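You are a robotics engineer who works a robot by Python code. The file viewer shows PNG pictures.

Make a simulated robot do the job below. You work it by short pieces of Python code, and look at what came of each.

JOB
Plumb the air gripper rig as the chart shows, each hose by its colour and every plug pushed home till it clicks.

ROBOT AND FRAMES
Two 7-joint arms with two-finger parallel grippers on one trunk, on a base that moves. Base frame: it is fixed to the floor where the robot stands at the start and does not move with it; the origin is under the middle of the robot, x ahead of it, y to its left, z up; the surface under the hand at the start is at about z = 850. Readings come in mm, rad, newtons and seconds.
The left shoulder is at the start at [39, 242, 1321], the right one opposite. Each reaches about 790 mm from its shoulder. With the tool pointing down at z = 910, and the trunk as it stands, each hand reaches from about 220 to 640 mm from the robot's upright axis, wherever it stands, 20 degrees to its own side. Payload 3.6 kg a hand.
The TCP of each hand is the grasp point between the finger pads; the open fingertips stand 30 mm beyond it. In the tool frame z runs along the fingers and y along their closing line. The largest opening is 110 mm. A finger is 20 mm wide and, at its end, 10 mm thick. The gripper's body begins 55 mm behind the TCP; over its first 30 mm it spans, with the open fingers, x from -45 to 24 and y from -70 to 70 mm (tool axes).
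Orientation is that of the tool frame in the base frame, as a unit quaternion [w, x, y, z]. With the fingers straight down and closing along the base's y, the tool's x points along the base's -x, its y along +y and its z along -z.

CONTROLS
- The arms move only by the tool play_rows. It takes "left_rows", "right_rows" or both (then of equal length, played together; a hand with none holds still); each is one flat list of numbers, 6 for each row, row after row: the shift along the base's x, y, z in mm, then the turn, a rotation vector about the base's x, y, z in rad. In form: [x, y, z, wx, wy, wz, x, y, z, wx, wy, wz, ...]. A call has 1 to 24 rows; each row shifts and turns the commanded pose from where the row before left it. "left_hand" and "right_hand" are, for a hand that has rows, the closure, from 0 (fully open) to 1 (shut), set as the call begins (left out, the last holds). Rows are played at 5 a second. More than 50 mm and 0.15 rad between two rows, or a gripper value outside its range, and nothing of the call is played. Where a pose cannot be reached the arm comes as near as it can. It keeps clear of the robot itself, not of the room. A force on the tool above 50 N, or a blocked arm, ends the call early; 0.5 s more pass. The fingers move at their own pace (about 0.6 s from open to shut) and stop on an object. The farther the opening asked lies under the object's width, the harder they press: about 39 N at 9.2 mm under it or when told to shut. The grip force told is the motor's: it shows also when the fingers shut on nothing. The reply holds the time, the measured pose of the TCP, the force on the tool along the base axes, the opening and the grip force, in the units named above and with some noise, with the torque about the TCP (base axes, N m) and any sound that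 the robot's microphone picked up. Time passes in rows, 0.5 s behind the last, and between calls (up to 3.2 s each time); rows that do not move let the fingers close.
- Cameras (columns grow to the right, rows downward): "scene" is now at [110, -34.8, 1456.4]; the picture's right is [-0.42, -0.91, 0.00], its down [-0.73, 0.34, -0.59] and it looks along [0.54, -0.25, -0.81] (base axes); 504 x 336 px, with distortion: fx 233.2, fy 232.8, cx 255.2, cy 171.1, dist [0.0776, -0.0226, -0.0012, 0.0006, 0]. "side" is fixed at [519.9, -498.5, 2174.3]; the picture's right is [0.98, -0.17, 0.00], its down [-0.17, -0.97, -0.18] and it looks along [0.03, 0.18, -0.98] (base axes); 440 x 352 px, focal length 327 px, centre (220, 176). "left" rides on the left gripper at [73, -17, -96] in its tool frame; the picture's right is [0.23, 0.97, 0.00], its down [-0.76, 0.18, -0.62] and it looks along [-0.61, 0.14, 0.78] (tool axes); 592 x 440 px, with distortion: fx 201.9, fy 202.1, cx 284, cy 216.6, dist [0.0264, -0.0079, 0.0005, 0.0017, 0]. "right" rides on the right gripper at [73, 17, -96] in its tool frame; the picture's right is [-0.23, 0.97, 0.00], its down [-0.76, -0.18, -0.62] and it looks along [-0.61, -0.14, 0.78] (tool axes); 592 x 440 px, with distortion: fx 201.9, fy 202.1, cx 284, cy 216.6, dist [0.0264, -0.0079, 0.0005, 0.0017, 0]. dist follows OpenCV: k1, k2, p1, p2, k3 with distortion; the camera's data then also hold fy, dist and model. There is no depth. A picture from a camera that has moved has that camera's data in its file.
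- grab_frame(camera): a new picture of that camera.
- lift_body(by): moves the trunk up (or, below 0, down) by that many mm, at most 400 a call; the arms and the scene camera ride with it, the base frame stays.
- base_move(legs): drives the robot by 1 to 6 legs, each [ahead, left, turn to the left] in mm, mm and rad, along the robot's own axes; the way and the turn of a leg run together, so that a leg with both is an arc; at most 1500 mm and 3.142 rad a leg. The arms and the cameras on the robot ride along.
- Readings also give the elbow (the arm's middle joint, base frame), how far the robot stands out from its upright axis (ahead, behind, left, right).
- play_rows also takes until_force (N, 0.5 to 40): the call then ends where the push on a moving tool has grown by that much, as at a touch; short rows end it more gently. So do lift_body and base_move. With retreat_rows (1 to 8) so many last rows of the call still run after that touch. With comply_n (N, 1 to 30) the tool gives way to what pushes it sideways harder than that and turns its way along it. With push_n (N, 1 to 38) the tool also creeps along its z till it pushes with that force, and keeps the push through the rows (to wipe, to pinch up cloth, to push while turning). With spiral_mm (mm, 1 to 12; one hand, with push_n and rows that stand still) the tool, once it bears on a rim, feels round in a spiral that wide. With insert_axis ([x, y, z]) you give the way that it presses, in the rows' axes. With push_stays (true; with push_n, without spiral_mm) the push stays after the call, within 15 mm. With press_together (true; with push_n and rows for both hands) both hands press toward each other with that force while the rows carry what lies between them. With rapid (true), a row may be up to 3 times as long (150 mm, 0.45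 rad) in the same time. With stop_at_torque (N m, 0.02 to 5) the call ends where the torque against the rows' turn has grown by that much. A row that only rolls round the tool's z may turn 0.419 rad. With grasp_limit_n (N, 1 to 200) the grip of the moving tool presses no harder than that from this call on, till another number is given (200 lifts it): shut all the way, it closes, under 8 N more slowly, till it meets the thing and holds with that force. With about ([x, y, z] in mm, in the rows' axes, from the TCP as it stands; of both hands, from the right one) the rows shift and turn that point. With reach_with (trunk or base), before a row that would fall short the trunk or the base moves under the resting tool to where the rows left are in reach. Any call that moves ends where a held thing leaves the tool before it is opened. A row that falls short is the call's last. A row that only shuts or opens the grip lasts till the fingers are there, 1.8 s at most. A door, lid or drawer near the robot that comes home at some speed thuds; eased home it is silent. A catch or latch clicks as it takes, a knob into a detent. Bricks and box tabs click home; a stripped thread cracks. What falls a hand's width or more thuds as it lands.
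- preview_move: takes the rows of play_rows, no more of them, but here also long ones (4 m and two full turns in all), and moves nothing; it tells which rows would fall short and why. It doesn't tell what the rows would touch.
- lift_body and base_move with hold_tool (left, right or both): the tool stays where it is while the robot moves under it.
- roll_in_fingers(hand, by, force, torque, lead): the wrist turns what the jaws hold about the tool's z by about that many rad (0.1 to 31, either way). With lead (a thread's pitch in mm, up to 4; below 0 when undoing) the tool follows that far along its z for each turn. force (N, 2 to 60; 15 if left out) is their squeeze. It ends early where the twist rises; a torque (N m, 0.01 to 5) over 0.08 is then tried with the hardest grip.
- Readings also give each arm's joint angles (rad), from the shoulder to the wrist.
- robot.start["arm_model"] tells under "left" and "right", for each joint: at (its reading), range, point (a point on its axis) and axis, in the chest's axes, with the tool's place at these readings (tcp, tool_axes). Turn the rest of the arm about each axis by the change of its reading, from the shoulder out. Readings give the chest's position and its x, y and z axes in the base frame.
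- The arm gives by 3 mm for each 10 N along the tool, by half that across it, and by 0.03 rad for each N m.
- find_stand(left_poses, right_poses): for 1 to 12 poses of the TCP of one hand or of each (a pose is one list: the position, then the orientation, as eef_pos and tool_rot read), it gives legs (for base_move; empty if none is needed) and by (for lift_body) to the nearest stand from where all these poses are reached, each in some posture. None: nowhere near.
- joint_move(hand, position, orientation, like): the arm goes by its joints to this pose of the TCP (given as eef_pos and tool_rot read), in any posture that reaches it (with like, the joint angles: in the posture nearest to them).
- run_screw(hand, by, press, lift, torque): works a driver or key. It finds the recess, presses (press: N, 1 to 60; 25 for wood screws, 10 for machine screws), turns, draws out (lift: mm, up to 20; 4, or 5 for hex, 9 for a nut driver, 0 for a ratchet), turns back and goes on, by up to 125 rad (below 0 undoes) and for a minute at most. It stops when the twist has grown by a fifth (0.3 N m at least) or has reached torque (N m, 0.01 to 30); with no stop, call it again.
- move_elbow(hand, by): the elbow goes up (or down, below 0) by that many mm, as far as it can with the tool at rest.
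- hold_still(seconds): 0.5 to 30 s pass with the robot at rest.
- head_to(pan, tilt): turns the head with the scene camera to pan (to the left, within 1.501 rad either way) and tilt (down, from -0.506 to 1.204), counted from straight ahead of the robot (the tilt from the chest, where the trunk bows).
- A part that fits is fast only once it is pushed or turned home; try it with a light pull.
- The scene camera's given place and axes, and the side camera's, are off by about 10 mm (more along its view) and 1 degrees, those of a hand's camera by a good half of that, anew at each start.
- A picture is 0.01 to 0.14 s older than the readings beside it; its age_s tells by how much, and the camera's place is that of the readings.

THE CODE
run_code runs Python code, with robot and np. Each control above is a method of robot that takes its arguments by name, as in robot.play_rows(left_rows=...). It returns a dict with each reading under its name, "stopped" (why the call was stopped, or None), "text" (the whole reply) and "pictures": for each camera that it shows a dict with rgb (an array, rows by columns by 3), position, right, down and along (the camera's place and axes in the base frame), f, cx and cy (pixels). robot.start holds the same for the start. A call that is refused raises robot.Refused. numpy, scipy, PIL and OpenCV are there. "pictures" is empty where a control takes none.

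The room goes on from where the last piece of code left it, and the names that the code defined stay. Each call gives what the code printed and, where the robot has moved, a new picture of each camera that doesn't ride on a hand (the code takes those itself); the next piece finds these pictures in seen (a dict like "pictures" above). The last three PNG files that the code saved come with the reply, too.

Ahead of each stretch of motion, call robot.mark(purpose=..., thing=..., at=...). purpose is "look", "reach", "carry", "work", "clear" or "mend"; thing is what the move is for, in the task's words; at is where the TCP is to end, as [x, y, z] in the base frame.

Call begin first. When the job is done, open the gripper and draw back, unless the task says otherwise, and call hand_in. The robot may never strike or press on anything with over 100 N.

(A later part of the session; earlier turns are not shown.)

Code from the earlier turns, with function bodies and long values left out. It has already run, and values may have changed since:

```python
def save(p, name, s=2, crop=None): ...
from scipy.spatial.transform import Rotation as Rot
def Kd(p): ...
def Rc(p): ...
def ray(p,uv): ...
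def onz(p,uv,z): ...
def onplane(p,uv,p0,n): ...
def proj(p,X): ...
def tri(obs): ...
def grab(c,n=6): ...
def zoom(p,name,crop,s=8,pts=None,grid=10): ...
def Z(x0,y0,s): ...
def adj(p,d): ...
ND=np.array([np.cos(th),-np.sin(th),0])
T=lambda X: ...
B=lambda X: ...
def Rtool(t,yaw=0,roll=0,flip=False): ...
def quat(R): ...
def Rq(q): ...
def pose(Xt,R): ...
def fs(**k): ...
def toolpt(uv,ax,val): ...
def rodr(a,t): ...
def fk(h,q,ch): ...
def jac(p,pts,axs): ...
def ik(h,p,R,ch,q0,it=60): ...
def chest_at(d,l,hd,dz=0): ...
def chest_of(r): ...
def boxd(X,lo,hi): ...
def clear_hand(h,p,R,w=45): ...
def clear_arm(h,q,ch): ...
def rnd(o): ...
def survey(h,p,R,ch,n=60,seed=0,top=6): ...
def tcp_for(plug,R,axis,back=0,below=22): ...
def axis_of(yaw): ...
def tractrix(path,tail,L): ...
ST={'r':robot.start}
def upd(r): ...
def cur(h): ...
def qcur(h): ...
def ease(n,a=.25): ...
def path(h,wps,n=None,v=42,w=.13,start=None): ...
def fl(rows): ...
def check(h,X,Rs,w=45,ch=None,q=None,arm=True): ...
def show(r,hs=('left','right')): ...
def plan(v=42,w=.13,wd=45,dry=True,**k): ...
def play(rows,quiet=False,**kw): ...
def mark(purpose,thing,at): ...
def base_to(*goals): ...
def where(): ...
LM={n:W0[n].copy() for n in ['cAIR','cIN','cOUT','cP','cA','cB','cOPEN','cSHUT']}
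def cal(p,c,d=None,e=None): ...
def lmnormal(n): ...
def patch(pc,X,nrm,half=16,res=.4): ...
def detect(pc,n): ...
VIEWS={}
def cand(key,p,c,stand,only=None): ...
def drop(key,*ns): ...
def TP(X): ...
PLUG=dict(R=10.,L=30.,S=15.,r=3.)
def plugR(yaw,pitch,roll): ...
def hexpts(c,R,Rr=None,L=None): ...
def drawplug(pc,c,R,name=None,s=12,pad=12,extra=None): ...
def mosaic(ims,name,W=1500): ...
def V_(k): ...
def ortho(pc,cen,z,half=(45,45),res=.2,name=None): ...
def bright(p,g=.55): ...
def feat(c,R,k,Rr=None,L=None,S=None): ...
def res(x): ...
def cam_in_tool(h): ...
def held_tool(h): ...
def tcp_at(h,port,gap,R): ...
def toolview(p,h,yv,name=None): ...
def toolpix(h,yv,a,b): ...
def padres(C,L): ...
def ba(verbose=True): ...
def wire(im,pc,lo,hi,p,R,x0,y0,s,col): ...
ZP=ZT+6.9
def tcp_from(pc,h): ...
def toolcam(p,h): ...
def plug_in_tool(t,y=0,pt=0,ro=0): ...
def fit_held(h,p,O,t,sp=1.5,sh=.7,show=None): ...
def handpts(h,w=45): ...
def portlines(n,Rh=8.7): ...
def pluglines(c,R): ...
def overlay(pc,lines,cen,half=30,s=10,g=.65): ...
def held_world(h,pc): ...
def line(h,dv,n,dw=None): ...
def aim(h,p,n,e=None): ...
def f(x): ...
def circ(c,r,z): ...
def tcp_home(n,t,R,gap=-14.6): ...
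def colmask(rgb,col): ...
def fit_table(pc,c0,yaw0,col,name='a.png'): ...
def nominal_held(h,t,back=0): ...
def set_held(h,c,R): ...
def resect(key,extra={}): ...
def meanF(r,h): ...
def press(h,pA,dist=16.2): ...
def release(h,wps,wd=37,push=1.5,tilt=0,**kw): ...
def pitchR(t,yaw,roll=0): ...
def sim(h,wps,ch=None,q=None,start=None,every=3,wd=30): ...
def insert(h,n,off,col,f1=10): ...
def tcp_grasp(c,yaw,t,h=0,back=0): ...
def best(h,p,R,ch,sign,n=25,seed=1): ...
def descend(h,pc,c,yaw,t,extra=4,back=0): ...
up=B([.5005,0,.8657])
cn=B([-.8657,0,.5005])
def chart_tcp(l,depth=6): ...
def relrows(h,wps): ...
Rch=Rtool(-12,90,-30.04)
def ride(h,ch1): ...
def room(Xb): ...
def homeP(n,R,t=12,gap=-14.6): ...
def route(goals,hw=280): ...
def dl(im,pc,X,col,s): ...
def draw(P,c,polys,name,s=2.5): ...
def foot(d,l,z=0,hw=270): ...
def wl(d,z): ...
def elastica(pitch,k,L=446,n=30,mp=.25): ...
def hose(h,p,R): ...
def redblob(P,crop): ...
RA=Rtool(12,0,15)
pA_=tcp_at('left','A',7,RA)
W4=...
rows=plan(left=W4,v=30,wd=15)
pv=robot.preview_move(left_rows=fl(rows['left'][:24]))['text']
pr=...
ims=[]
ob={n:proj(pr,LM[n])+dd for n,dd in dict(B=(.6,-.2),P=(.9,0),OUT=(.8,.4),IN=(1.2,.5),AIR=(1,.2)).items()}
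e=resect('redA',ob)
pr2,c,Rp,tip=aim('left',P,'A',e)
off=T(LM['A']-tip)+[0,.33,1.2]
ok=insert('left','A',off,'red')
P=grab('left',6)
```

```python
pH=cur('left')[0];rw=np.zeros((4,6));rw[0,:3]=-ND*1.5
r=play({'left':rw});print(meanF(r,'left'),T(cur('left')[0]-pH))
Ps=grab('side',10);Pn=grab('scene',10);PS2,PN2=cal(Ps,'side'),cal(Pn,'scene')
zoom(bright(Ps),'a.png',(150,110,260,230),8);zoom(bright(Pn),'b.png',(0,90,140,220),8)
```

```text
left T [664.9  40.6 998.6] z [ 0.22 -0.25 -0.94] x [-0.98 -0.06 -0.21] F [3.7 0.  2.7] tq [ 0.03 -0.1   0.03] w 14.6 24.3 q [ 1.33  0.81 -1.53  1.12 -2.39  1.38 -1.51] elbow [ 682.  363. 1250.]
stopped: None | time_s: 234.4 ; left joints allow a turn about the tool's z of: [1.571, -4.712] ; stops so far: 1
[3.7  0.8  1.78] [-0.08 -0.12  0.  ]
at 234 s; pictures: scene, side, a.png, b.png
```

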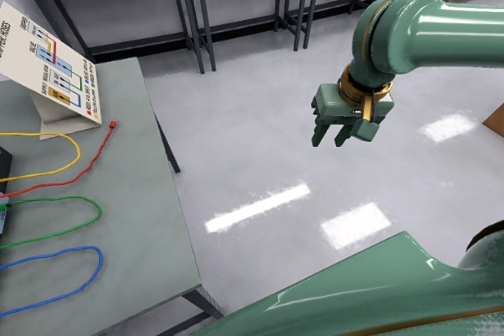

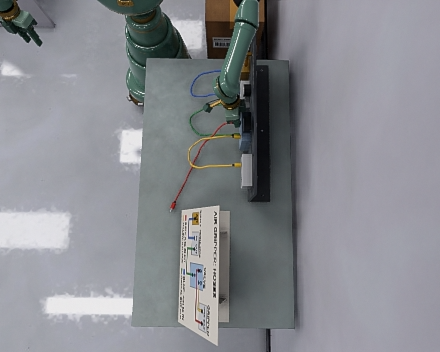

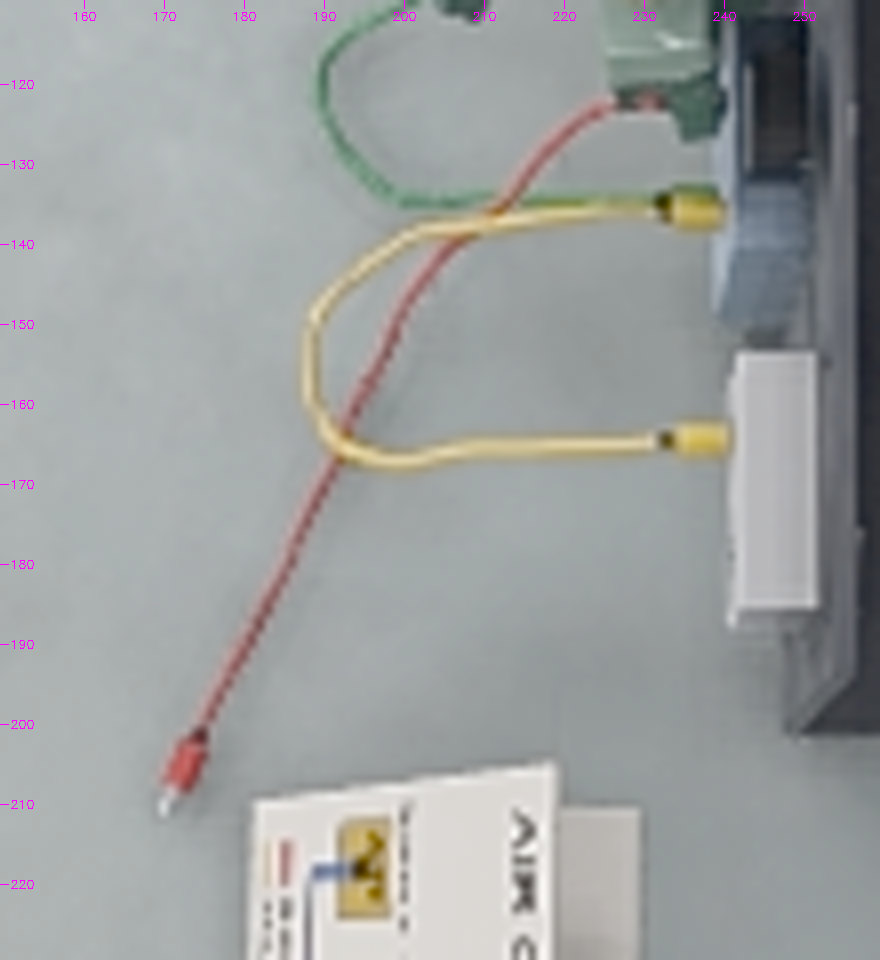

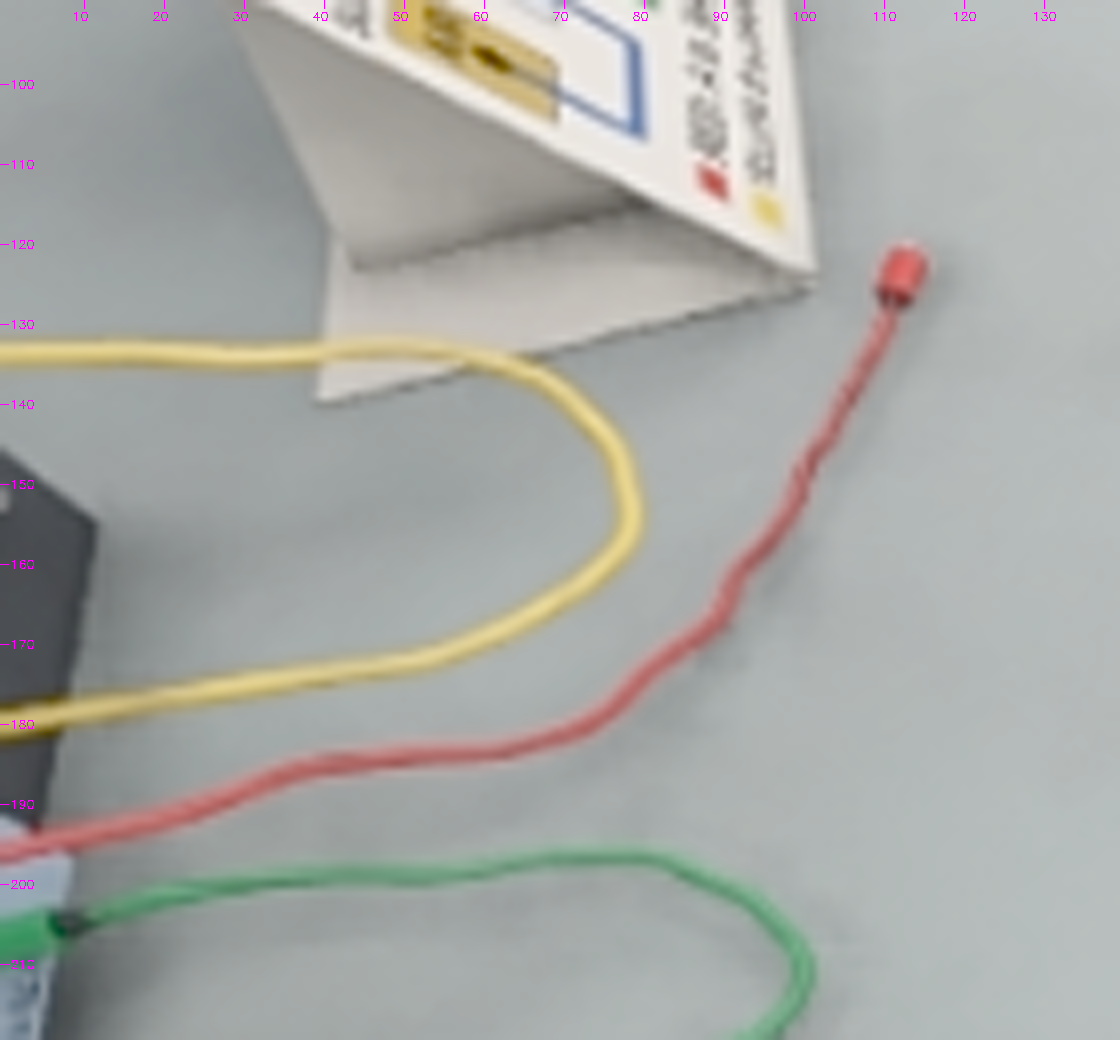

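```python
t1=T(onz(PS2,(172.5,205.3),ZP));t2=T(onz(PN2,(112.3,123.3),ZP));tt=T(onz(PS2,(169.8,210.8),ZP));tb=T(onz(PS2,(174.5,201.3),ZP));print(t1,t2,np.degrees(np.arctan2(*(tt-tb)[1::-1])))
print('chart corner',T(onz(PS2,(181.3,209.7),853)),T(onz(PN2,(101.5,124.5),852)))
pk=B([575,215,1140]);Rpk=Rtool(5,25,15)
rows=release('left',[(B([585,130,1110]),Rtool(8,12,15)),(pk,Rpk)])
pv=robot.preview_move(left_rows=fl(rows['left']))['text'];print(pv)
if 'every row' in pv:
    mark('clear','red plug in A',pk)
    r=play(rows,left_hand=0.66);where()
```

```text
[ 419.62 -273.57  855.5 ] [ 418.57 -279.16  855.5 ] -114.37451144292555
chart corner [ 455.08 -290.44  853.  ] [ 454.88 -291.66  852.  ]
left rows 8 hand {'panel': 21, 'blocks': 2} arm {'panel': 66} ikfail 0 q [ 1.58  1.18 -1.51  2.13 -2.51  2.   -0.85]
every row is in reach
every row is in reach
left T [ 572.6  214.3 1139.6] z [ 0.18 -0.21 -0.96] x [-0.9  -0.43 -0.08] F [ 0.3  0.3 -0.5] tq [-0.    0.01 -0.02] w 37.9 0.1 q [ 1.58  1.19 -1.51  2.14 -2.51  1.99 -0.84] elbow [ 756.  446. 1317.]
stopped: None | time_s: 236.9 ; left joints allow a turn about the tool's z of: [2.269, -4.014] ; stops so far: 1
base [236.14 626.69] -90.10306654625505 chest [ 235.49  607.69 1320.8 ] [-0.0109, -0.0536, 0.9985] out [462.0, 299.0, 586.0, 602.0]
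at 237 s; pictures: scene, side
```

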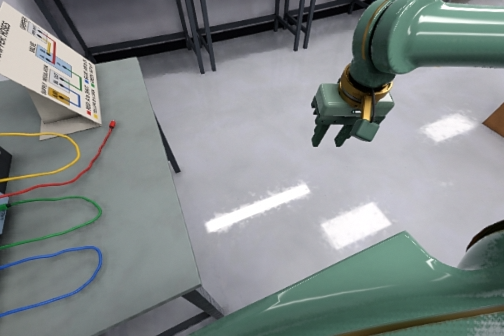

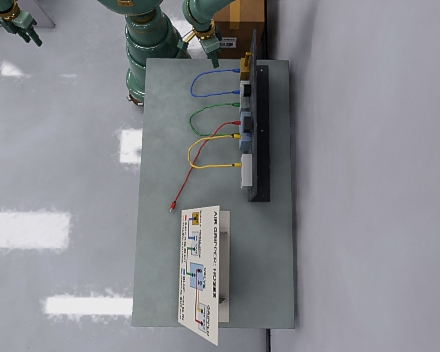

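```python
stF=(120,-114,0,0);chF=chest_at(*stF)
pr_,Rr_=ride('right',chF);pl_,Rl_=ride('left',chF);print(T(pr_),rnd(clear_hand('right',pr_,Rr_,37)),T(pl_),rnd(clear_hand('left',pl_,Rl_,37)))
yawT=-116;cT=(419.3,-275);RgT=Rtool(12,yawT);gT=tcp_grasp(cT,yawT,12)
W5=[(B([425,-330,1040]),Rtool(10,-65)),(gT+[0,0,60],Rtool(12,yawT+5)),(gT+[0,0,22],RgT),(gT,RgT)]
q1=sim('right',W5,ch=chF,start=(pr_,Rr_),every=3,wd=37);print(rnd(clear_hand('right',gT,RgT,37)))
set_held('right',*nominal_held('right',12));RS=Rtool(12,0,0);pS=tcp_at('right','SHUT',7,RS)
W6=[(B([432,-245,925]),Rtool(12,-112)),(B([490,-215,990]),Rtool(12,-75)),(B([565,-200,1030]),Rtool(12,-25)),(pS-ND*24,Rtool(12,-3)),(pS,RS),(tcp_at('right','SHUT',-14.6,RS),RS)]
q2=sim('right',W6,ch=chF,q=q1,start=(gT,RgT),every=3,wd=15)
for l in(-520,-370): print(best('right',chart_tcp(l),Rch,chF,-1))
legs=route([(130,675,-90),(15,480,0),(25,40,0),stF[:3]],270)
legs=route([(60,660,-55),(15,430,0),(25,40,0),stF[:3]],270)
```

```text
[ 461.64 -410.01 1129.29] {} [ 532.03  223.27 1140.8 ] {}
[[ 461.64 -410.01 1129.29    1.57    1.33   -1.53    2.37    1.98   -1.75    1.93    1.    190.08  103.13]
 [ 453.23 -395.56 1115.44    1.56    1.28   -1.57    2.41    1.92   -1.78    2.17    1.    170.4   101.03]
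 [ 433.84 -357.26 1074.42    1.52    1.07   -1.71    2.45    1.81   -1.86    2.83    1.    127.59   92.27]
 [ 423.63 -321.64 1029.79    2.12    0.56   -2.54    2.26    1.8    -1.07    2.97    0.    131.48   77.06]
 [ 421.57 -284.37  989.38    1.99    0.36   -2.54    1.96    2.15   -0.96    2.97    0.     73.95   59.32]
 [ 421.77 -269.94  924.44    1.72    0.33   -2.54    1.64    2.29   -0.89    2.97    0.     -4.18   29.64]
 [ 421.77 -269.94  880.02    1.57    0.3    -2.54    1.5     2.26   -0.85    2.97    0.    -29.51    0.53]]
fails 11 min arm -29.51383438412013 min hand 0.5302964577579132
{'table': 1, 'chart': 11}
[[ 421.77 -269.94  880.02    1.57    0.3    -2.54    1.5     2.26   -0.85    2.97    0.    -29.51    0.53]
 [ 427.72 -251.89  911.69    1.67    0.25   -2.54    1.57    2.33   -0.88    2.97    0.     -7.22   32.2 ]
 [ 456.78 -227.63  961.74    1.9     0.1    -2.54    1.71    2.31   -0.93    2.97    0.     69.91   55.28]
 [ 492.9  -214.41  992.06    2.02    0.     -2.54    1.83    2.09   -0.9     2.97    0.     57.52   65.94]
 [ 524.57 -208.05 1013.65    2.05    0.04   -2.5     1.87    1.91   -0.92    2.75    1.     61.07   62.71]
 [ 559.34 -201.13 1028.54    2.02    0.12   -2.42    1.8     1.87   -0.96    2.3     1.     73.47   58.31]
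 [ 608.11 -191.63 1037.39    1.93    0.19   -2.32    1.63    1.91   -1.      1.75    1.     84.38   40.13]
 [ 660.97 -189.59 1037.64    1.83    0.18   -2.25    1.37    2.01   -1.07    1.43    1.     84.34    5.95]
 [ 664.57 -189.59 1037.64    1.83    0.17   -2.24    1.35    2.02   -1.07    1.42    1.     83.88    2.34]]
fails 11 min arm -29.5138343841665 min hand 0.5302964577579132
(np.float64(0.2), array([ 1.73,  0.67, -2.02,  1.  ,  2.66, -2.36, -0.47]))
(np.float64(0.06), array([ 1.58,  0.48, -1.68,  1.11,  2.81, -2.62,  0.1 ]))
[[ 210.  639.  -90.   17.   43.]
 [ 183.  651.  -90.   29.   70.]
 [ 157.  663.  -90.   41.   96.]
 [ 130.  675.  -90.   53.  123.]
 [  74.  648.  -67.   98.  154.]
 [  32.  601.  -45.  110.  129.]
 [  11.  542.  -22.   88.  159.]
 [  15.  480.    0.   35.  238.]
 [  17.  370.    0.   33.  237.]
 [  20.  260.    0.   30.  272.]
 [  22.  150.    0.   28.  340.]
 [  25.   40.    0.   26.  426.]
 [  49.    1.    0.   44.  448.]
 [  72.  -37.    0.   82.  473.]
 [  96.  -76.    0.  121.  501.]
 [ 120. -114.    0.  159.  531.]]
min 6.901397531198768 21.718805867876995
[[ 195.  645.  -81.   39.   58.]
 [ 151.  657.  -73.   72.   89.]
 [ 105.  662.  -64.  103.  108.]
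 [  60.  660.  -55.  131.  115.]
 [  28.  608.  -41.  118.  120.]
 [   9.  550.  -28.   97.  150.]
 [   5.  490.  -14.   69.  192.]
 [  15.  430.   -0.   35.  238.]
 [  17.  332.   -0.   33.  245.]
 [  20.  235.   -0.   30.  286.]
 [  22.  137.   -0.   28.  349.]
 [  25.   40.   -0.   26.  426.]
 [  49.    1.   -0.   44.  448.]
 [  72.  -37.   -0.   82.  473.]
 [  96.  -76.   -0.  121.  501.]
 [ 120. -114.   -0.  159.  531.]]
min 11.416443117596941 25.950053532539812
at 237 s; pictures: none, as the robot has not moved
```

```python
set_held('left',*nominal_held('left',12))
for stF in [(125,-260,0,0),(125,-320,0,0),(125,-280,-10,0)]:
    chF=chest_at(*stF);RS=Rtool(12,0,12)
    print(stF,'tail',best('left',gT,RgT,chF,-1),'SHUT',best('left',tcp_at('left','SHUT',-14.6,RS),RS,chF,-1))
    print('   chart',[best('right',chart_tcp(l),Rch,chF,-1) for l in(-520,-370)])
print(T(Rch[:,2]),T(Rch[:,0]),T(up),T(cn))
```

```text
(125, -260, 0, 0) tail (np.float64(0.7), array([ 0.85,  0.3 , -1.54,  1.73,  1.39, -1.57, -0.13])) SHUT (np.float64(0.82), array([ 1.48,  0.42, -1.68,  1.44,  1.74, -1.3 ,  1.45]))
   chart [(np.float64(0.06), array([ 1.78,  0.45, -2.07,  1.15,  2.8 , -2.25, -0.22])), (-1, None)]
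(125, -320, 0, 0) tail (np.float64(0.66), array([ 0.66,  0.46, -1.31,  1.86,  1.37, -1.72, -0.24])) SHUT (np.float64(0.98), array([ 1.4 ,  0.58, -1.56,  1.51,  1.72, -1.37,  1.36]))
   chart [(np.float64(0.03), array([ 1.58,  0.38, -1.68,  1.11,  2.83, -2.58,  0.18])), (-1, None)]
(125, -280, -10, 0) tail (np.float64(0.6), array([ 0.48,  0.46, -1.12,  1.92,  1.29, -1.83, -0.12])) SHUT (np.float64(0.83), array([ 0.84,  0.55, -0.75,  1.68,  1.53, -1.98,  1.58]))
   chart [(np.float64(0.06), array([ 1.57,  0.11, -1.69,  0.75,  2.8 , -2.68, -0.02])), (-1, None)]
[-0.49 -0.21 -0.85] [ 0.1  -0.98  0.18] [ 0.5  -0.    0.87] [-0.87 -0.    0.5 ]
at 237 s; pictures: none, as the robot has not moved
```

```python
for stF in [(130,-114,0,0),(130,-150,0,0),(130,-114,-10,0),(130,-150,-8,0),(130,-114,0,40)]:
    chF=chest_at(*stF);RS=Rtool(12,0,12)
    print(stF,'tail',best('left',gT,RgT,chF,-1),'SHUT',best('left',tcp_at('left','SHUT',-14.6,RS),RS,chF,-1))
    print('   chart',[best('right',chart_tcp(l),Rch,chF,-1,n=40) for l in(-520,-370)])
```

```text
(130, -114, 0, 0) tail (np.float64(0.21), array([ 1.07, -0.19, -1.83,  1.26,  1.54, -1.31, -0.1 ])) SHUT (np.float64(0.4), array([ 1.38, -0.  , -1.53,  1.1 ,  1.65, -1.44,  1.56]))
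   chart [(np.float64(0.21), array([ 1.65,  0.74, -1.82,  1.08,  2.65, -2.51, -0.31])), (np.float64(0.08), array([ 1.72,  0.49, -1.94,  1.18,  2.78, -2.34, -0.11]))]
(130, -150, 0, 0) tail (np.float64(0.36), array([ 0.85, -0.05, -1.55,  1.41,  1.38, -1.59, -0.1 ])) SHUT (np.float64(0.52), array([ 1.37,  0.11, -1.52,  1.22,  1.65, -1.46,  1.57]))
   chart [(np.float64(0.17), array([ 1.67,  0.69, -1.85,  1.13,  2.69, -2.48, -0.24])), (np.float64(0.05), array([ 1.7 ,  0.41, -1.92,  1.16,  2.81, -2.35, -0.04]))]
(130, -114, -10, 0) tail (np.float64(0.41), array([ 0.86,  0.01, -1.52,  1.43,  1.36, -1.56,  0.03])) SHUT (np.float64(0.67), array([ 1.42,  0.27, -1.6 ,  1.37,  1.65, -1.42,  1.75]))
   chart [(np.float64(0.26), array([ 1.58,  0.36, -1.72,  0.68,  2.59, -2.6 , -0.44])), (np.float64(0.07), array([ 1.59,  0.17, -1.74,  0.82,  2.79, -2.62, -0.06]))]
(130, -150, -8, 0) tail (np.float64(0.49), array([ 0.87,  0.09, -1.55,  1.54,  1.37, -1.56,  0.02])) SHUT (np.float64(0.73), array([ 1.34,  0.33, -1.47,  1.42,  1.61, -1.51,  1.71]))
   chart [(np.float64(0.18), array([ 1.62,  0.41, -1.81,  0.85,  2.68, -2.54, -0.33])), (np.float64(0.04), array([ 1.6 ,  0.16, -1.75,  0.88,  2.82, -2.59,  0.01]))]
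(130, -114, 0, 40) tail (-1, None) SHUT (np.float64(0.37), array([ 1.31, -0.03, -1.55,  1.03,  1.58, -1.36,  1.5 ]))
   chart [(np.float64(0.36), array([ 1.49,  0.72, -1.67,  1.03,  2.51, -2.49, -0.34])), (np.float64(0.21), array([ 1.5 ,  0.5 , -1.67,  1.14,  2.65, -2.49,  0.01]))]
at 237 s; pictures: none, as the robot has not moved
```

```python
stF=(130,-118,-10,0);chF=chest_at(*stF);ch0=chest_of(ST['r'])
pF=B([480,-150,1120]);RF=Rtool(10,-85)
m_,qF=best('left',pF,RF,chF,-1);print(m_,qF,clear_arm('left',qF,chF)['self'])
W5=[(B([440,-235,1030]),Rtool(12,-105)),(gT+[0,0,60],RgT),(gT+[0,0,22],RgT),(gT,RgT)]
q1=sim('left',W5,ch=chF,q=qF,start=(pF,RF),every=3,wd=37)
RS=Rtool(12,0,10);pS=tcp_at('left','SHUT',7,RS)
W6=[(B([432,-245,925]),Rtool(12,-112)),(B([490,-215,990]),Rtool(12,-75)),(B([565,-200,1030]),Rtool(12,-25,6)),(pS-ND*24,Rtool(12,-3,10)),(pS,RS),(tcp_at('left','SHUT',-14.6,RS),RS)]
q2=sim('left',W6,ch=chF,q=q1,start=(gT,RgT),every=3,wd=15)
pN,RN,_,_=fk('left',qF,ch0);qa=qcur('left');print('joint-linear here')
for s in np.linspace(0,1,11):
    q=qa+(qF-qa)*s;p,R,pts,_=fk('left',q,ch0);print(T(p).round(),T(R[:,2]),round(min(clear_hand('left',p,R).values())),round(min(clear_arm('left',q,ch0).values())))
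```

```text
0.43 [ 1.34  0.42 -1.32  2.08  2.02 -2.01  0.96] 114.34524066229409
[[ 480.   -150.   1120.      1.34    0.42   -1.32    2.08    2.02   -2.01    0.96    1.    114.35  150.41]
 [ 452.72 -208.84 1067.17    1.18    0.23   -1.35    1.95    1.84   -1.99    0.75    1.     85.47   99.63]
 [ 423.14 -267.37  960.56    0.91    0.04   -1.39    1.65    1.51   -1.86    0.27    1.     44.75   46.74]
 [ 421.77 -269.94  880.02    0.77    0.01   -1.42    1.45    1.31   -1.66    0.      1.     32.28    0.53]]
fails 0 min arm 32.284069585967785 min hand 0.5302964577579132
[[ 421.77 -269.94  880.02    0.77    0.01   -1.42    1.45    1.31   -1.66    0.      1.     32.28    0.53]
 [ 427.75 -251.81  911.84    0.81    0.08   -1.39    1.59    1.38   -1.75    0.13    1.     46.19   32.35]
 [ 457.03 -227.5   962.      0.88    0.18   -1.33    1.75    1.47   -1.87    0.52    1.     64.94   55.36]
 [ 493.29 -214.34  992.34    0.95    0.21   -1.29    1.78    1.5    -1.93    0.92    1.     74.05   65.85]
 [ 524.89 -208.03 1013.97    0.99    0.23   -1.24    1.76    1.53   -1.96    1.28    1.     78.64   61.94]
 [ 559.68 -201.07 1028.69    1.04    0.23   -1.21    1.7     1.54   -1.98    1.62    1.     81.26   62.06]
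 [ 607.97 -187.77 1037.03    1.06    0.25   -1.15    1.6     1.5    -1.94    1.86    1.     84.5    55.48]
 [ 660.95 -185.33 1037.26    1.1     0.19   -1.1     1.38    1.45   -1.86    1.77    1.     79.1     5.97]
 [ 664.57 -185.33 1037.26    1.1     0.19   -1.1     1.36    1.45   -1.86    1.75    1.     78.52    2.34]]
fails 0 min arm 32.284069585967785 min hand 0.5302964577579132
joint-linear here
[ 574.  215. 1140.] [ 0.18 -0.21 -0.96] 118 99
[ 470.  223. 1136.] [-0.23 -0.14 -0.96] 203 111
[ 370.  242. 1168.] [-0.62 -0.02 -0.78] 259 124
[ 294.  252. 1228.] [-0.89  0.04 -0.45] 273 139
[ 250.  235. 1291.] [-0.99 -0.05 -0.1 ] 290 130
[ 232.  194. 1325.] [-0.96 -0.28  0.09] 308 123
[ 228.  151. 1313.] [-0.85 -0.53  0.03] 329 119
[ 228.  134. 1260.] [-0.72 -0.65 -0.24] 346 119
[ 232.  156. 1194.] [-0.58 -0.57 -0.58] 317 121
[ 244.  212. 1141.] [-0.39 -0.33 -0.86] 263 124
[ 265.  276. 1119.] [-0.17 -0.04 -0.98] 239 114
at 237 s; pictures: none, as the robot has not moved
```

```python
mark('reach','other red plug',pN)
r=upd(robot.joint_move(hand='left',position=[float(v) for v in pN],orientation=[float(v) for v in quat(RN)],like=[float(v) for v in qF]));show(r,('left',))
if not r['stopped'] and qcur('left')[5]<0:
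    legs=route([(60,662,-55),(10,430,0),(22,30,0),stF[:3]],270)
    mark('reach','other red plug',pF)
    r=upd(robot.base_move(legs=legs[:3]));show(r);where()
```

```text
left T [ 264.5  277.1 1119. ] z [-0.17 -0.05 -0.98] x [ 0.95  0.25 -0.18] F [-0.  -0.4 -0.3] tq [0.01 0.01 0.02] w 37.9 0.1 q [ 1.38  0.43 -1.37  2.09  2.   -1.94  0.94] elbow [ 581.  302. 1257.]
stopped: None | time_s: 242.3 ; stops so far: 1
[[ 195.  646.  -81.   39.   58.]
 [ 151.  658.  -73.   73.   89.]
 [ 106.  663.  -64.  104.  107.]
 [  60.  662.  -55.  133.  114.]
 [  27.  610.  -41.  121.  120.]
 [   7.  552.  -28.  100.  152.]
 [   1.  491.  -14.   73.  196.]
 [  10.  430.   -0.   40.  243.]
 [  13.  330.   -0.   37.  250.]
 [  16.  230.   -0.   34.  292.]
 [  19.  130.   -0.   31.  357.]
 [  22.   30.   -0.   32.  436.]
 [  51.   -5.   -3.   62.  459.]
 [  79.  -42.   -5.  106.  490.]
 [ 105.  -79.   -8.  149.  529.]
 [ 130. -118.  -10.  189.  574.]]
min 11.512872466996157 25.918113941692866
left T [ 379.3   64.9 1118.3] z [ 0.05 -0.17 -0.98] x [-0.26  0.95 -0.17] F [ 0.2 -0.4  1. ] tq [-0.02  0.02  0.  ] w 37.9 0.0 q [ 1.38  0.43 -1.37  2.09  2.   -1.94  0.94] elbow [ 351.  382. 1254.]
right T [ 374.3 -262.7 1127.3] z [ 0.16  0.04 -0.99] x [-0.93  0.33 -0.14] F [-0.1 -0.7  0.5] tq [ 0.02  0.01 -0.01] w 37.6 0.0 q [ 1.57  1.33 -1.53  2.37  1.98 -1.75  1.93] elbow [ 174. -499. 1314.]
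stopped: None | time_s: 249.4 ; stops so far: 1
base [29.83 31.12] 0.4815608639280997 chest [  48.57   32.77 1322.8 ] [0.0532, -0.0114, 0.9985] out [409.0, 324.0, 408.0, 604.0]
at 249 s; pictures: scene, side
```

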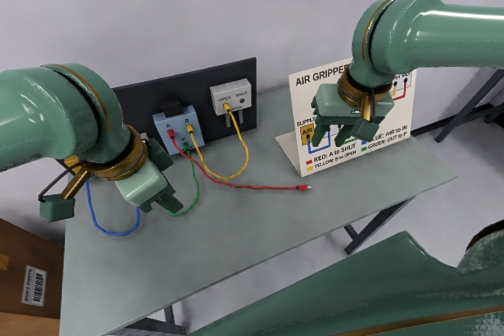

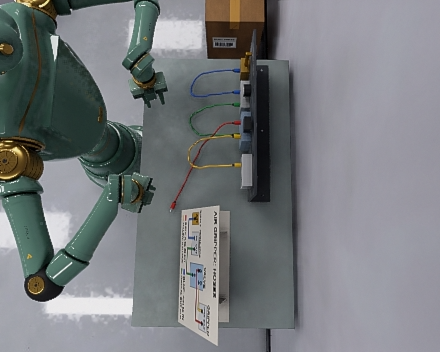

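```python
mark('reach','other red plug',pF)
r=upd(robot.base_move(legs=base_to(stF[:3])));show(r);where()
P=grab('left',8);pc=cal(P,'left');x=fit_table(pc,cT,yawT,'red','a.png');save(bright(P),'b.png',2.5)
cT=tuple(x[:2]);yawT=x[2];RgT=Rtool(12,yawT);gT=tcp_grasp(cT,yawT,12)
W5=[(B([440,-235,1030]),Rtool(12,-105)),(gT+[0,0,60],RgT),(gT+[0,0,22],RgT)]
sim('left',W5+[(gT,RgT)],wd=37);rows=plan(left=W5,v=36,wd=37)
print(robot.preview_move(left_rows=fl(path('left',W5+[(gT,RgT)])[0]))['text'],rnd(clear_hand('left',gT,RgT,37)))
```

```text
left T [ 478.7 -146.8 1117.5] z [ 0.01 -0.18 -0.98] x [-0.09  0.98 -0.18] F [-0.9  0.9 -0.3] tq [ 0.   -0.02 -0.02] w 37.9 0.1 q [ 1.38  0.43 -1.37  2.09  2.   -1.94  0.94] elbow [ 512.  173. 1255.]
right T [ 413.6 -465.6 1129.1] z [ 0.17  0.01 -0.99] x [-0.86  0.5  -0.14] F [-0.5  0.3 -0.8] tq [-0.02  0.01 -0.02] w 37.6 0.0 q [ 1.57  1.33 -1.53  2.37  1.98 -1.75  1.93] elbow [ 173. -671. 1315.]
stopped: None | time_s: 251.4 ; stops so far: 1
base [ 126.18 -116.51] -9.8889752279398 chest [ 146.52 -118.22 1322.4 ] [0.05, -0.0189, 0.9986] out [408.0, 318.0, 410.0, 601.0]
plug [ 419.72 -273.54 -112.11]
[[ 478.66 -146.79 1117.5     1.38    0.43   -1.37    2.09    2.     -1.94    0.93    1.    116.47  153.06]
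 [ 452.49 -208.4  1066.7     1.22    0.24   -1.4     1.94    1.83   -1.91    0.73    1.     87.36   99.87]
 [ 423.21 -265.92  960.54    0.96    0.05   -1.45    1.65    1.52   -1.78    0.32    1.     48.46   47.01]
 [ 421.84 -268.32  880.02    0.82    0.02   -1.48    1.45    1.32   -1.59    0.09    1.     35.66    0.53]]
fails 0 min arm 35.65929031209282 min hand 0.5302964577579132
left rows 10 hand {'table': 23, 'chart': 20} arm {'self': 39} ikfail 0 q [ 0.86  0.03 -1.48  1.51  1.37 -1.65  0.15]
every row is in reach
every row is in reach {'table': 1, 'chart': 11}
at 251 s; pictures: scene, side, a.png, b.png
```

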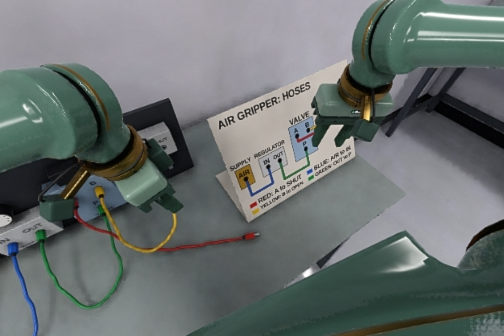

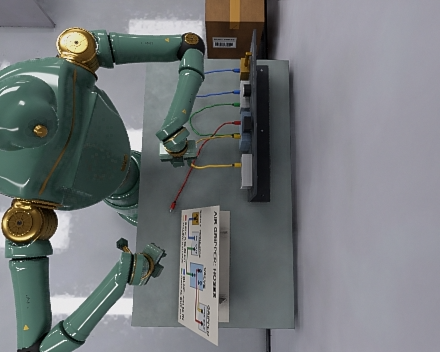

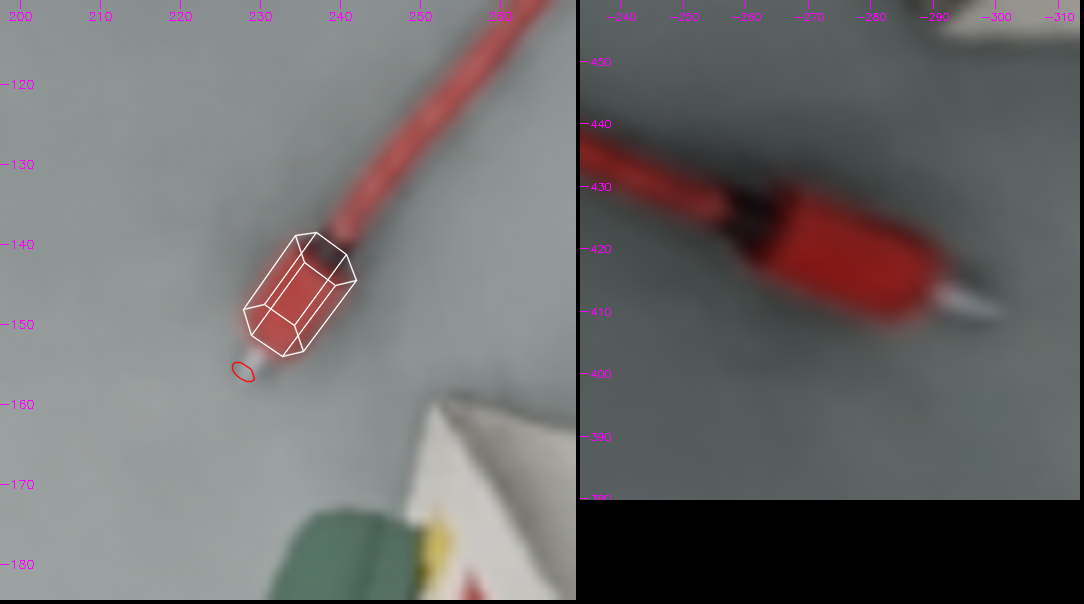

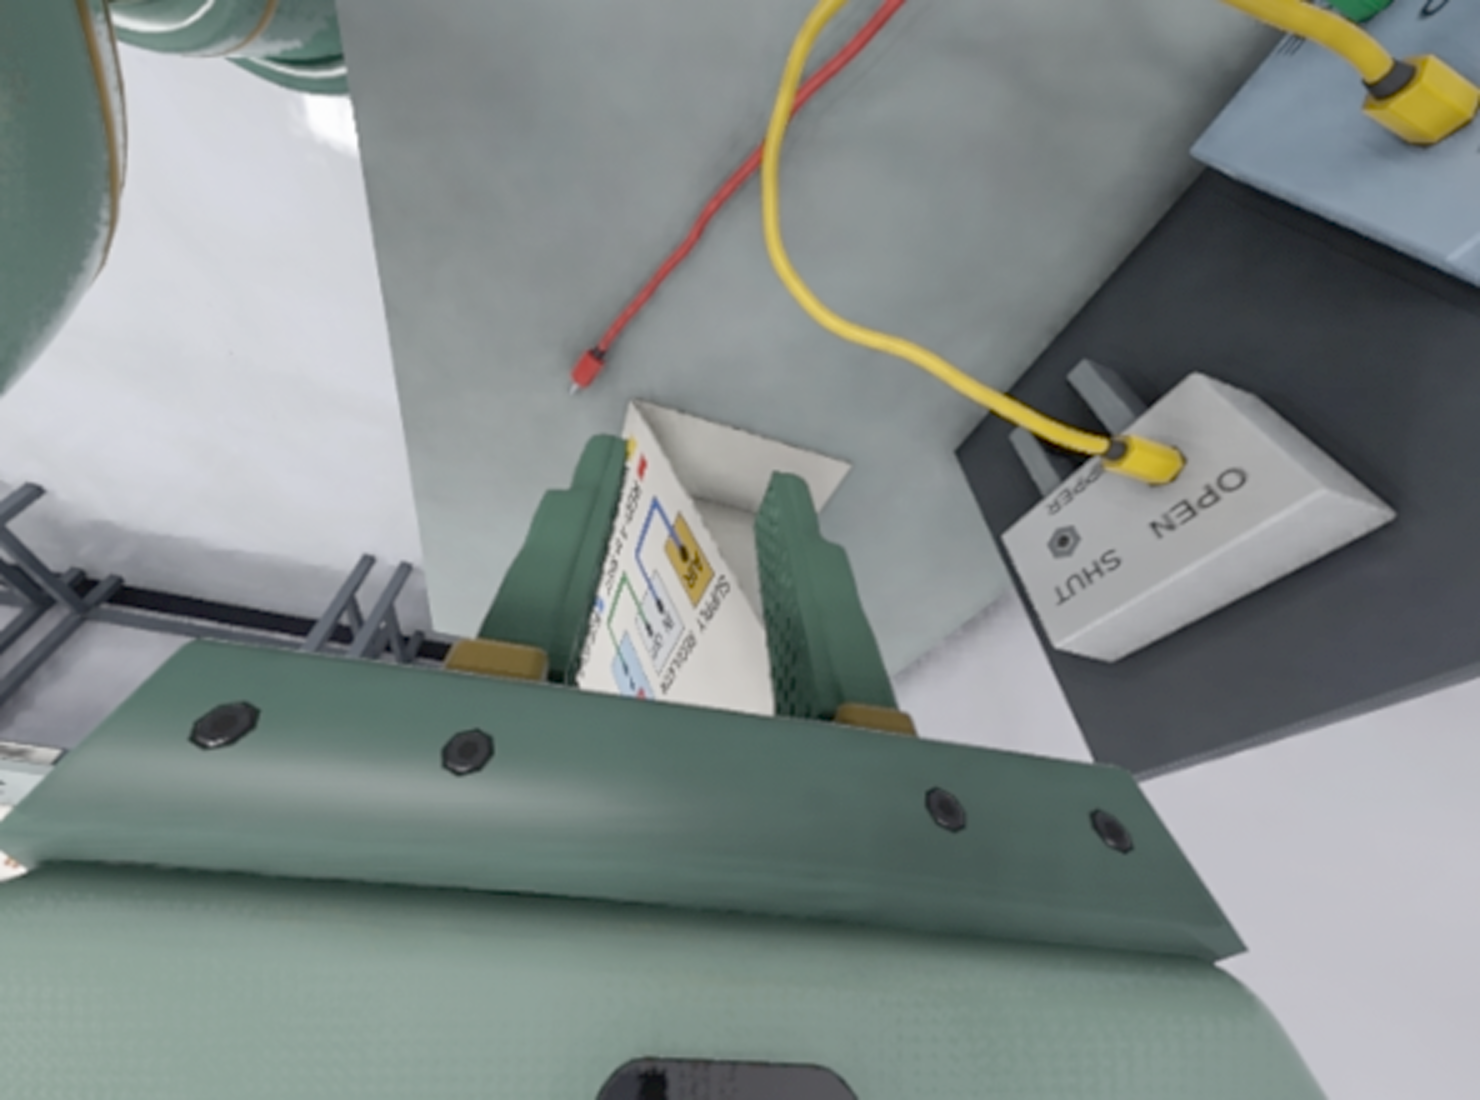

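```python
mark('reach','other red plug',gT+[0,0,22])
r=play(rows,left_hand=0.66)
P=grab('left',8);pc=cal(P,'left');x=fit_table(pc,cT,yawT,'red','a.png');save(bright(P),'b.png',2.5)
```

```text
left T [ 422.2 -268.4  902. ] z [-0.08 -0.19 -0.98] x [ 0.37  0.91 -0.2 ] F [-0.1  0.3 -0.8] tq [-0.   -0.03 -0.01] w 37.9 0.0 q [ 0.88  0.03 -1.5   1.51  1.38 -1.64  0.15] elbow [ 433.   57. 1109.]
stopped: None | time_s: 253.8 ; left joints allow a turn about the tool's z of: [3.142, -2.967] ; stops so far: 1
plug [ 418.93 -274.33 -112.34]
at 254 s; pictures: scene, side, a.png, b.png
```

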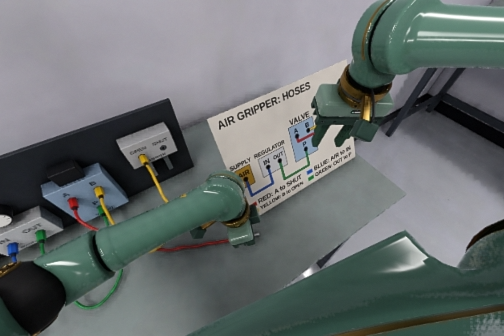

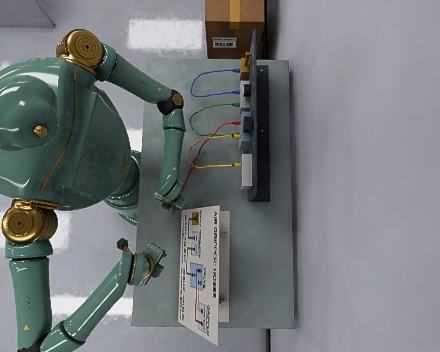

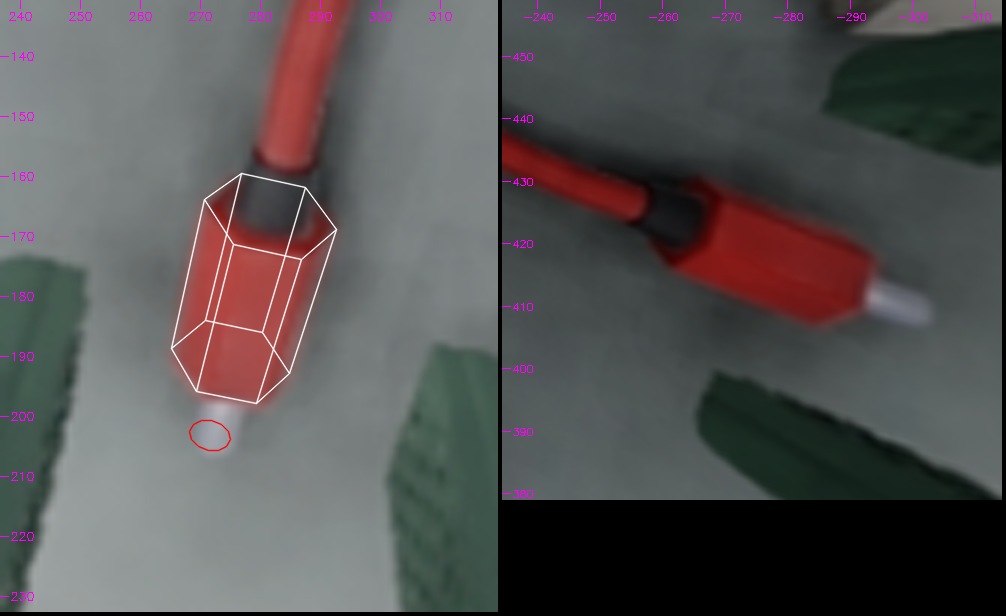

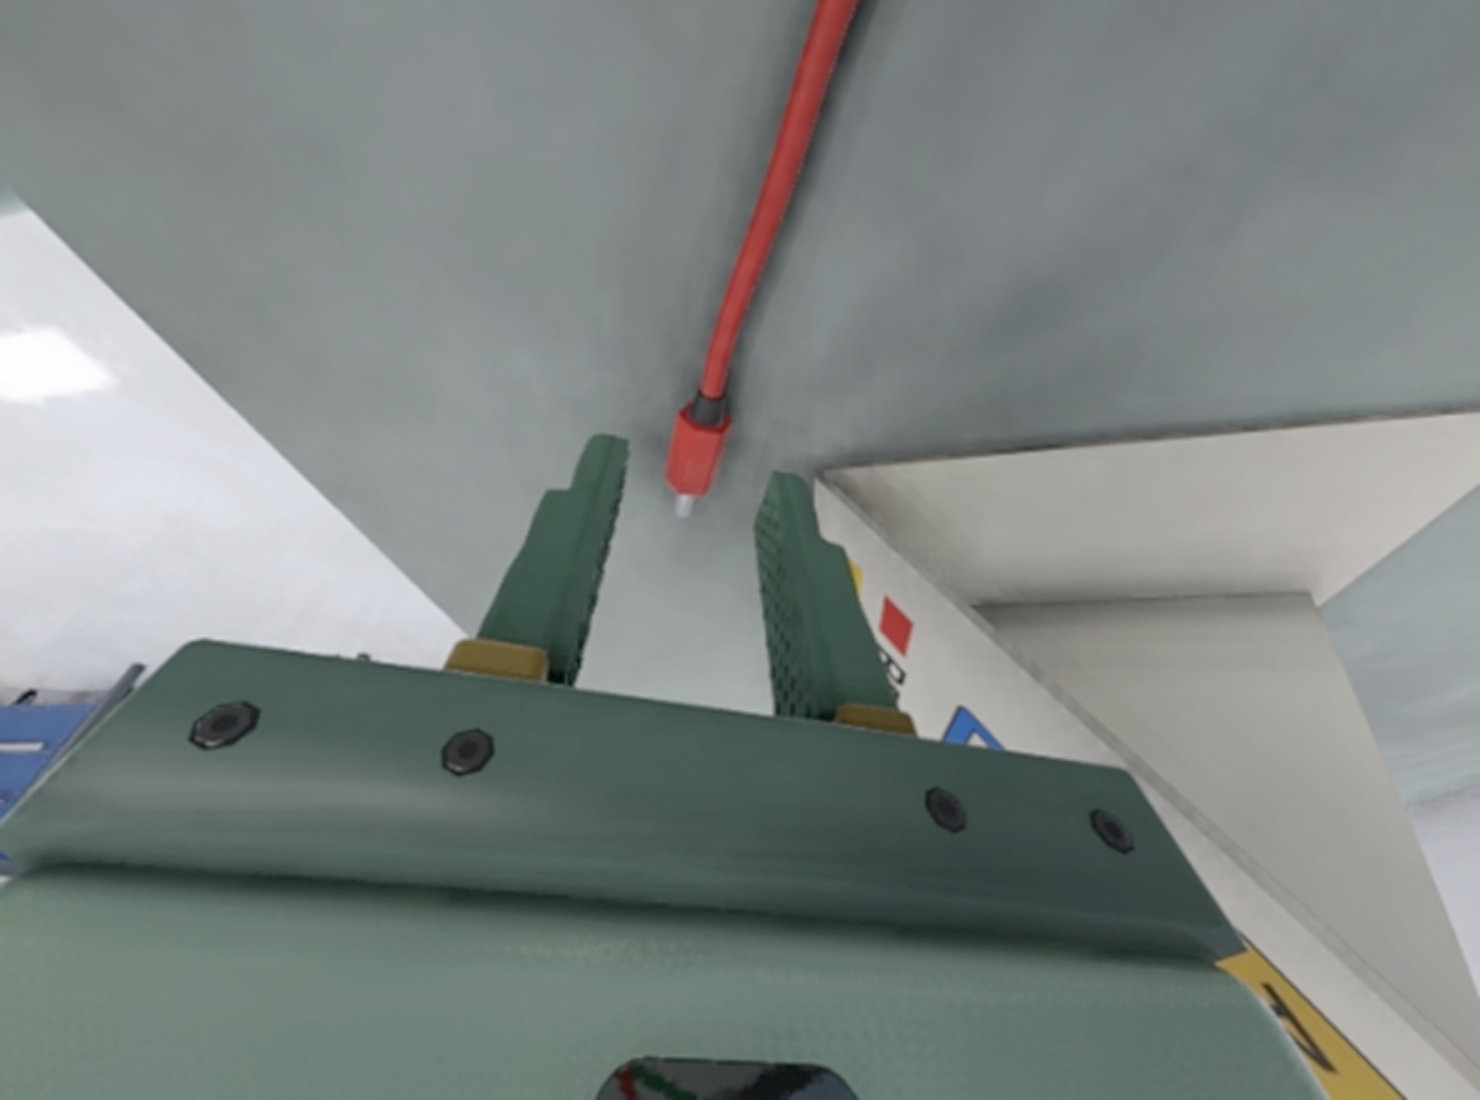

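```python
mark('reach','other red plug',tcp_grasp(x[:2],x[2],12))
r=descend('left',pc,x[:2],x[2],12)
P=grab('left',8);pc=cal(P,'left');x2=fit_table(pc,x[:2],x[2],'red','a.png')
p_,R_=tcp_from(pc,'left');dv=tcp_grasp(x2[:2],x2[2],12)-p_;print(T(dv),'along',dv@axis_of(x2[2]))
```

```text
shift [ -1.21  -1.45 -21.95] turn [-0.11  0.02 -0.02]
left T [ 420.2 -270.   881.1] z [-0.07 -0.19 -0.98] x [ 0.37  0.91 -0.2 ] F [-1.1 -0.3  1.1] tq [0.04 0.06 0.04] w 37.9 0.4 q [ 0.84  0.02 -1.51  1.45  1.33 -1.58  0.1 ] elbow [ 426.   54. 1102.]
stopped: stopped in row 9 (left hand): the force on the tool changed by as much as was asked; the commanded pose now lies on the row's line, as far along as the tool got | time_s: 256.1 ; left joints allow a turn about the tool's z of: [3.142, -2.967] ; stops so far: 1 ; stopped in row 9 (left hand): the force on the tool changed by as much as was asked; the commanded pose now lies on the row's line, as far along as the tool got
plug [ 418.53 -274.46 -112.23]
[ 0.43  0.07 -1.78] along -0.22812370484378475
at 256 s; pictures: scene, side, a.png
```

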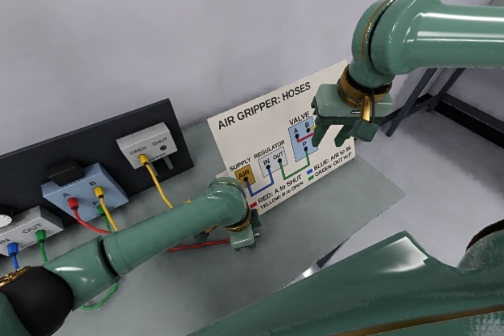

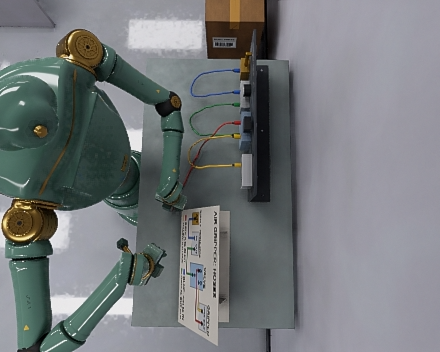

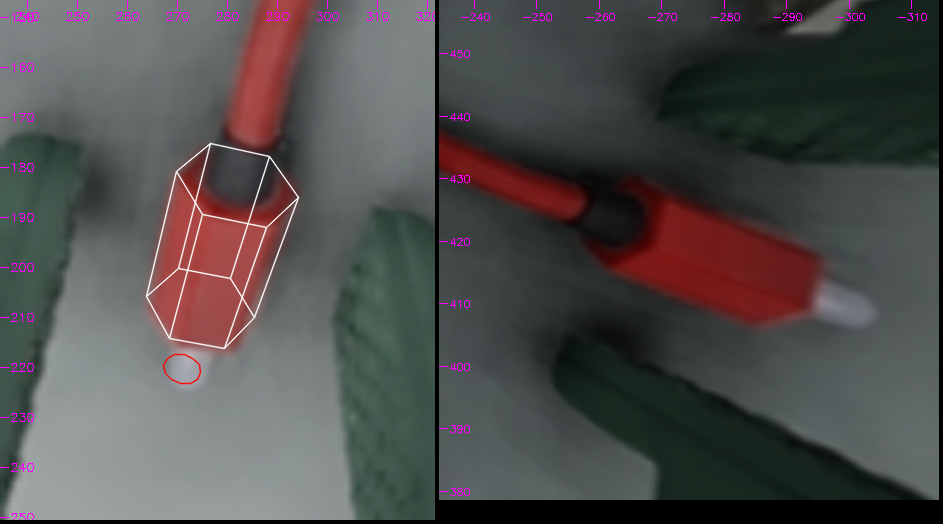

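```python
r=play({'left':np.zeros((1,6))},left_hand=1.0,grasp_limit_n=25)
P=grab('left',10);set_held('left',*nominal_held('left',12));c_,Rn_=held_tool('left');Pt=toolcam(P,'left')
Rx=lambda a:Rot.from_euler('x',a,degrees=True).as_matrix()
mosaic([zoom(bright(P),None,(250,160,310,240),11),drawplug(bright(Pt),c_,Rn_,pad=14),drawplug(bright(Pt),c_+Rn_[:,2]*1,Rn_@Rx(30),pad=14)],'a.png',1700)
```

```text
left T [ 420.6 -270.   881.2] z [-0.07 -0.2  -0.98] x [ 0.37  0.91 -0.21] F [-0.1 -0.6  0.8] tq [-0.04 -0.01 -0.01] w 14.5 23.4 q [ 0.84  0.02 -1.51  1.46  1.33 -1.58  0.1 ] elbow [ 425.   55. 1099.]
stopped: None | time_s: 257.4 ; left joints allow a turn about the tool's z of: [3.142, -2.967] ; stops so far: 1
at 257 s; pictures: scene, side, a.png
```

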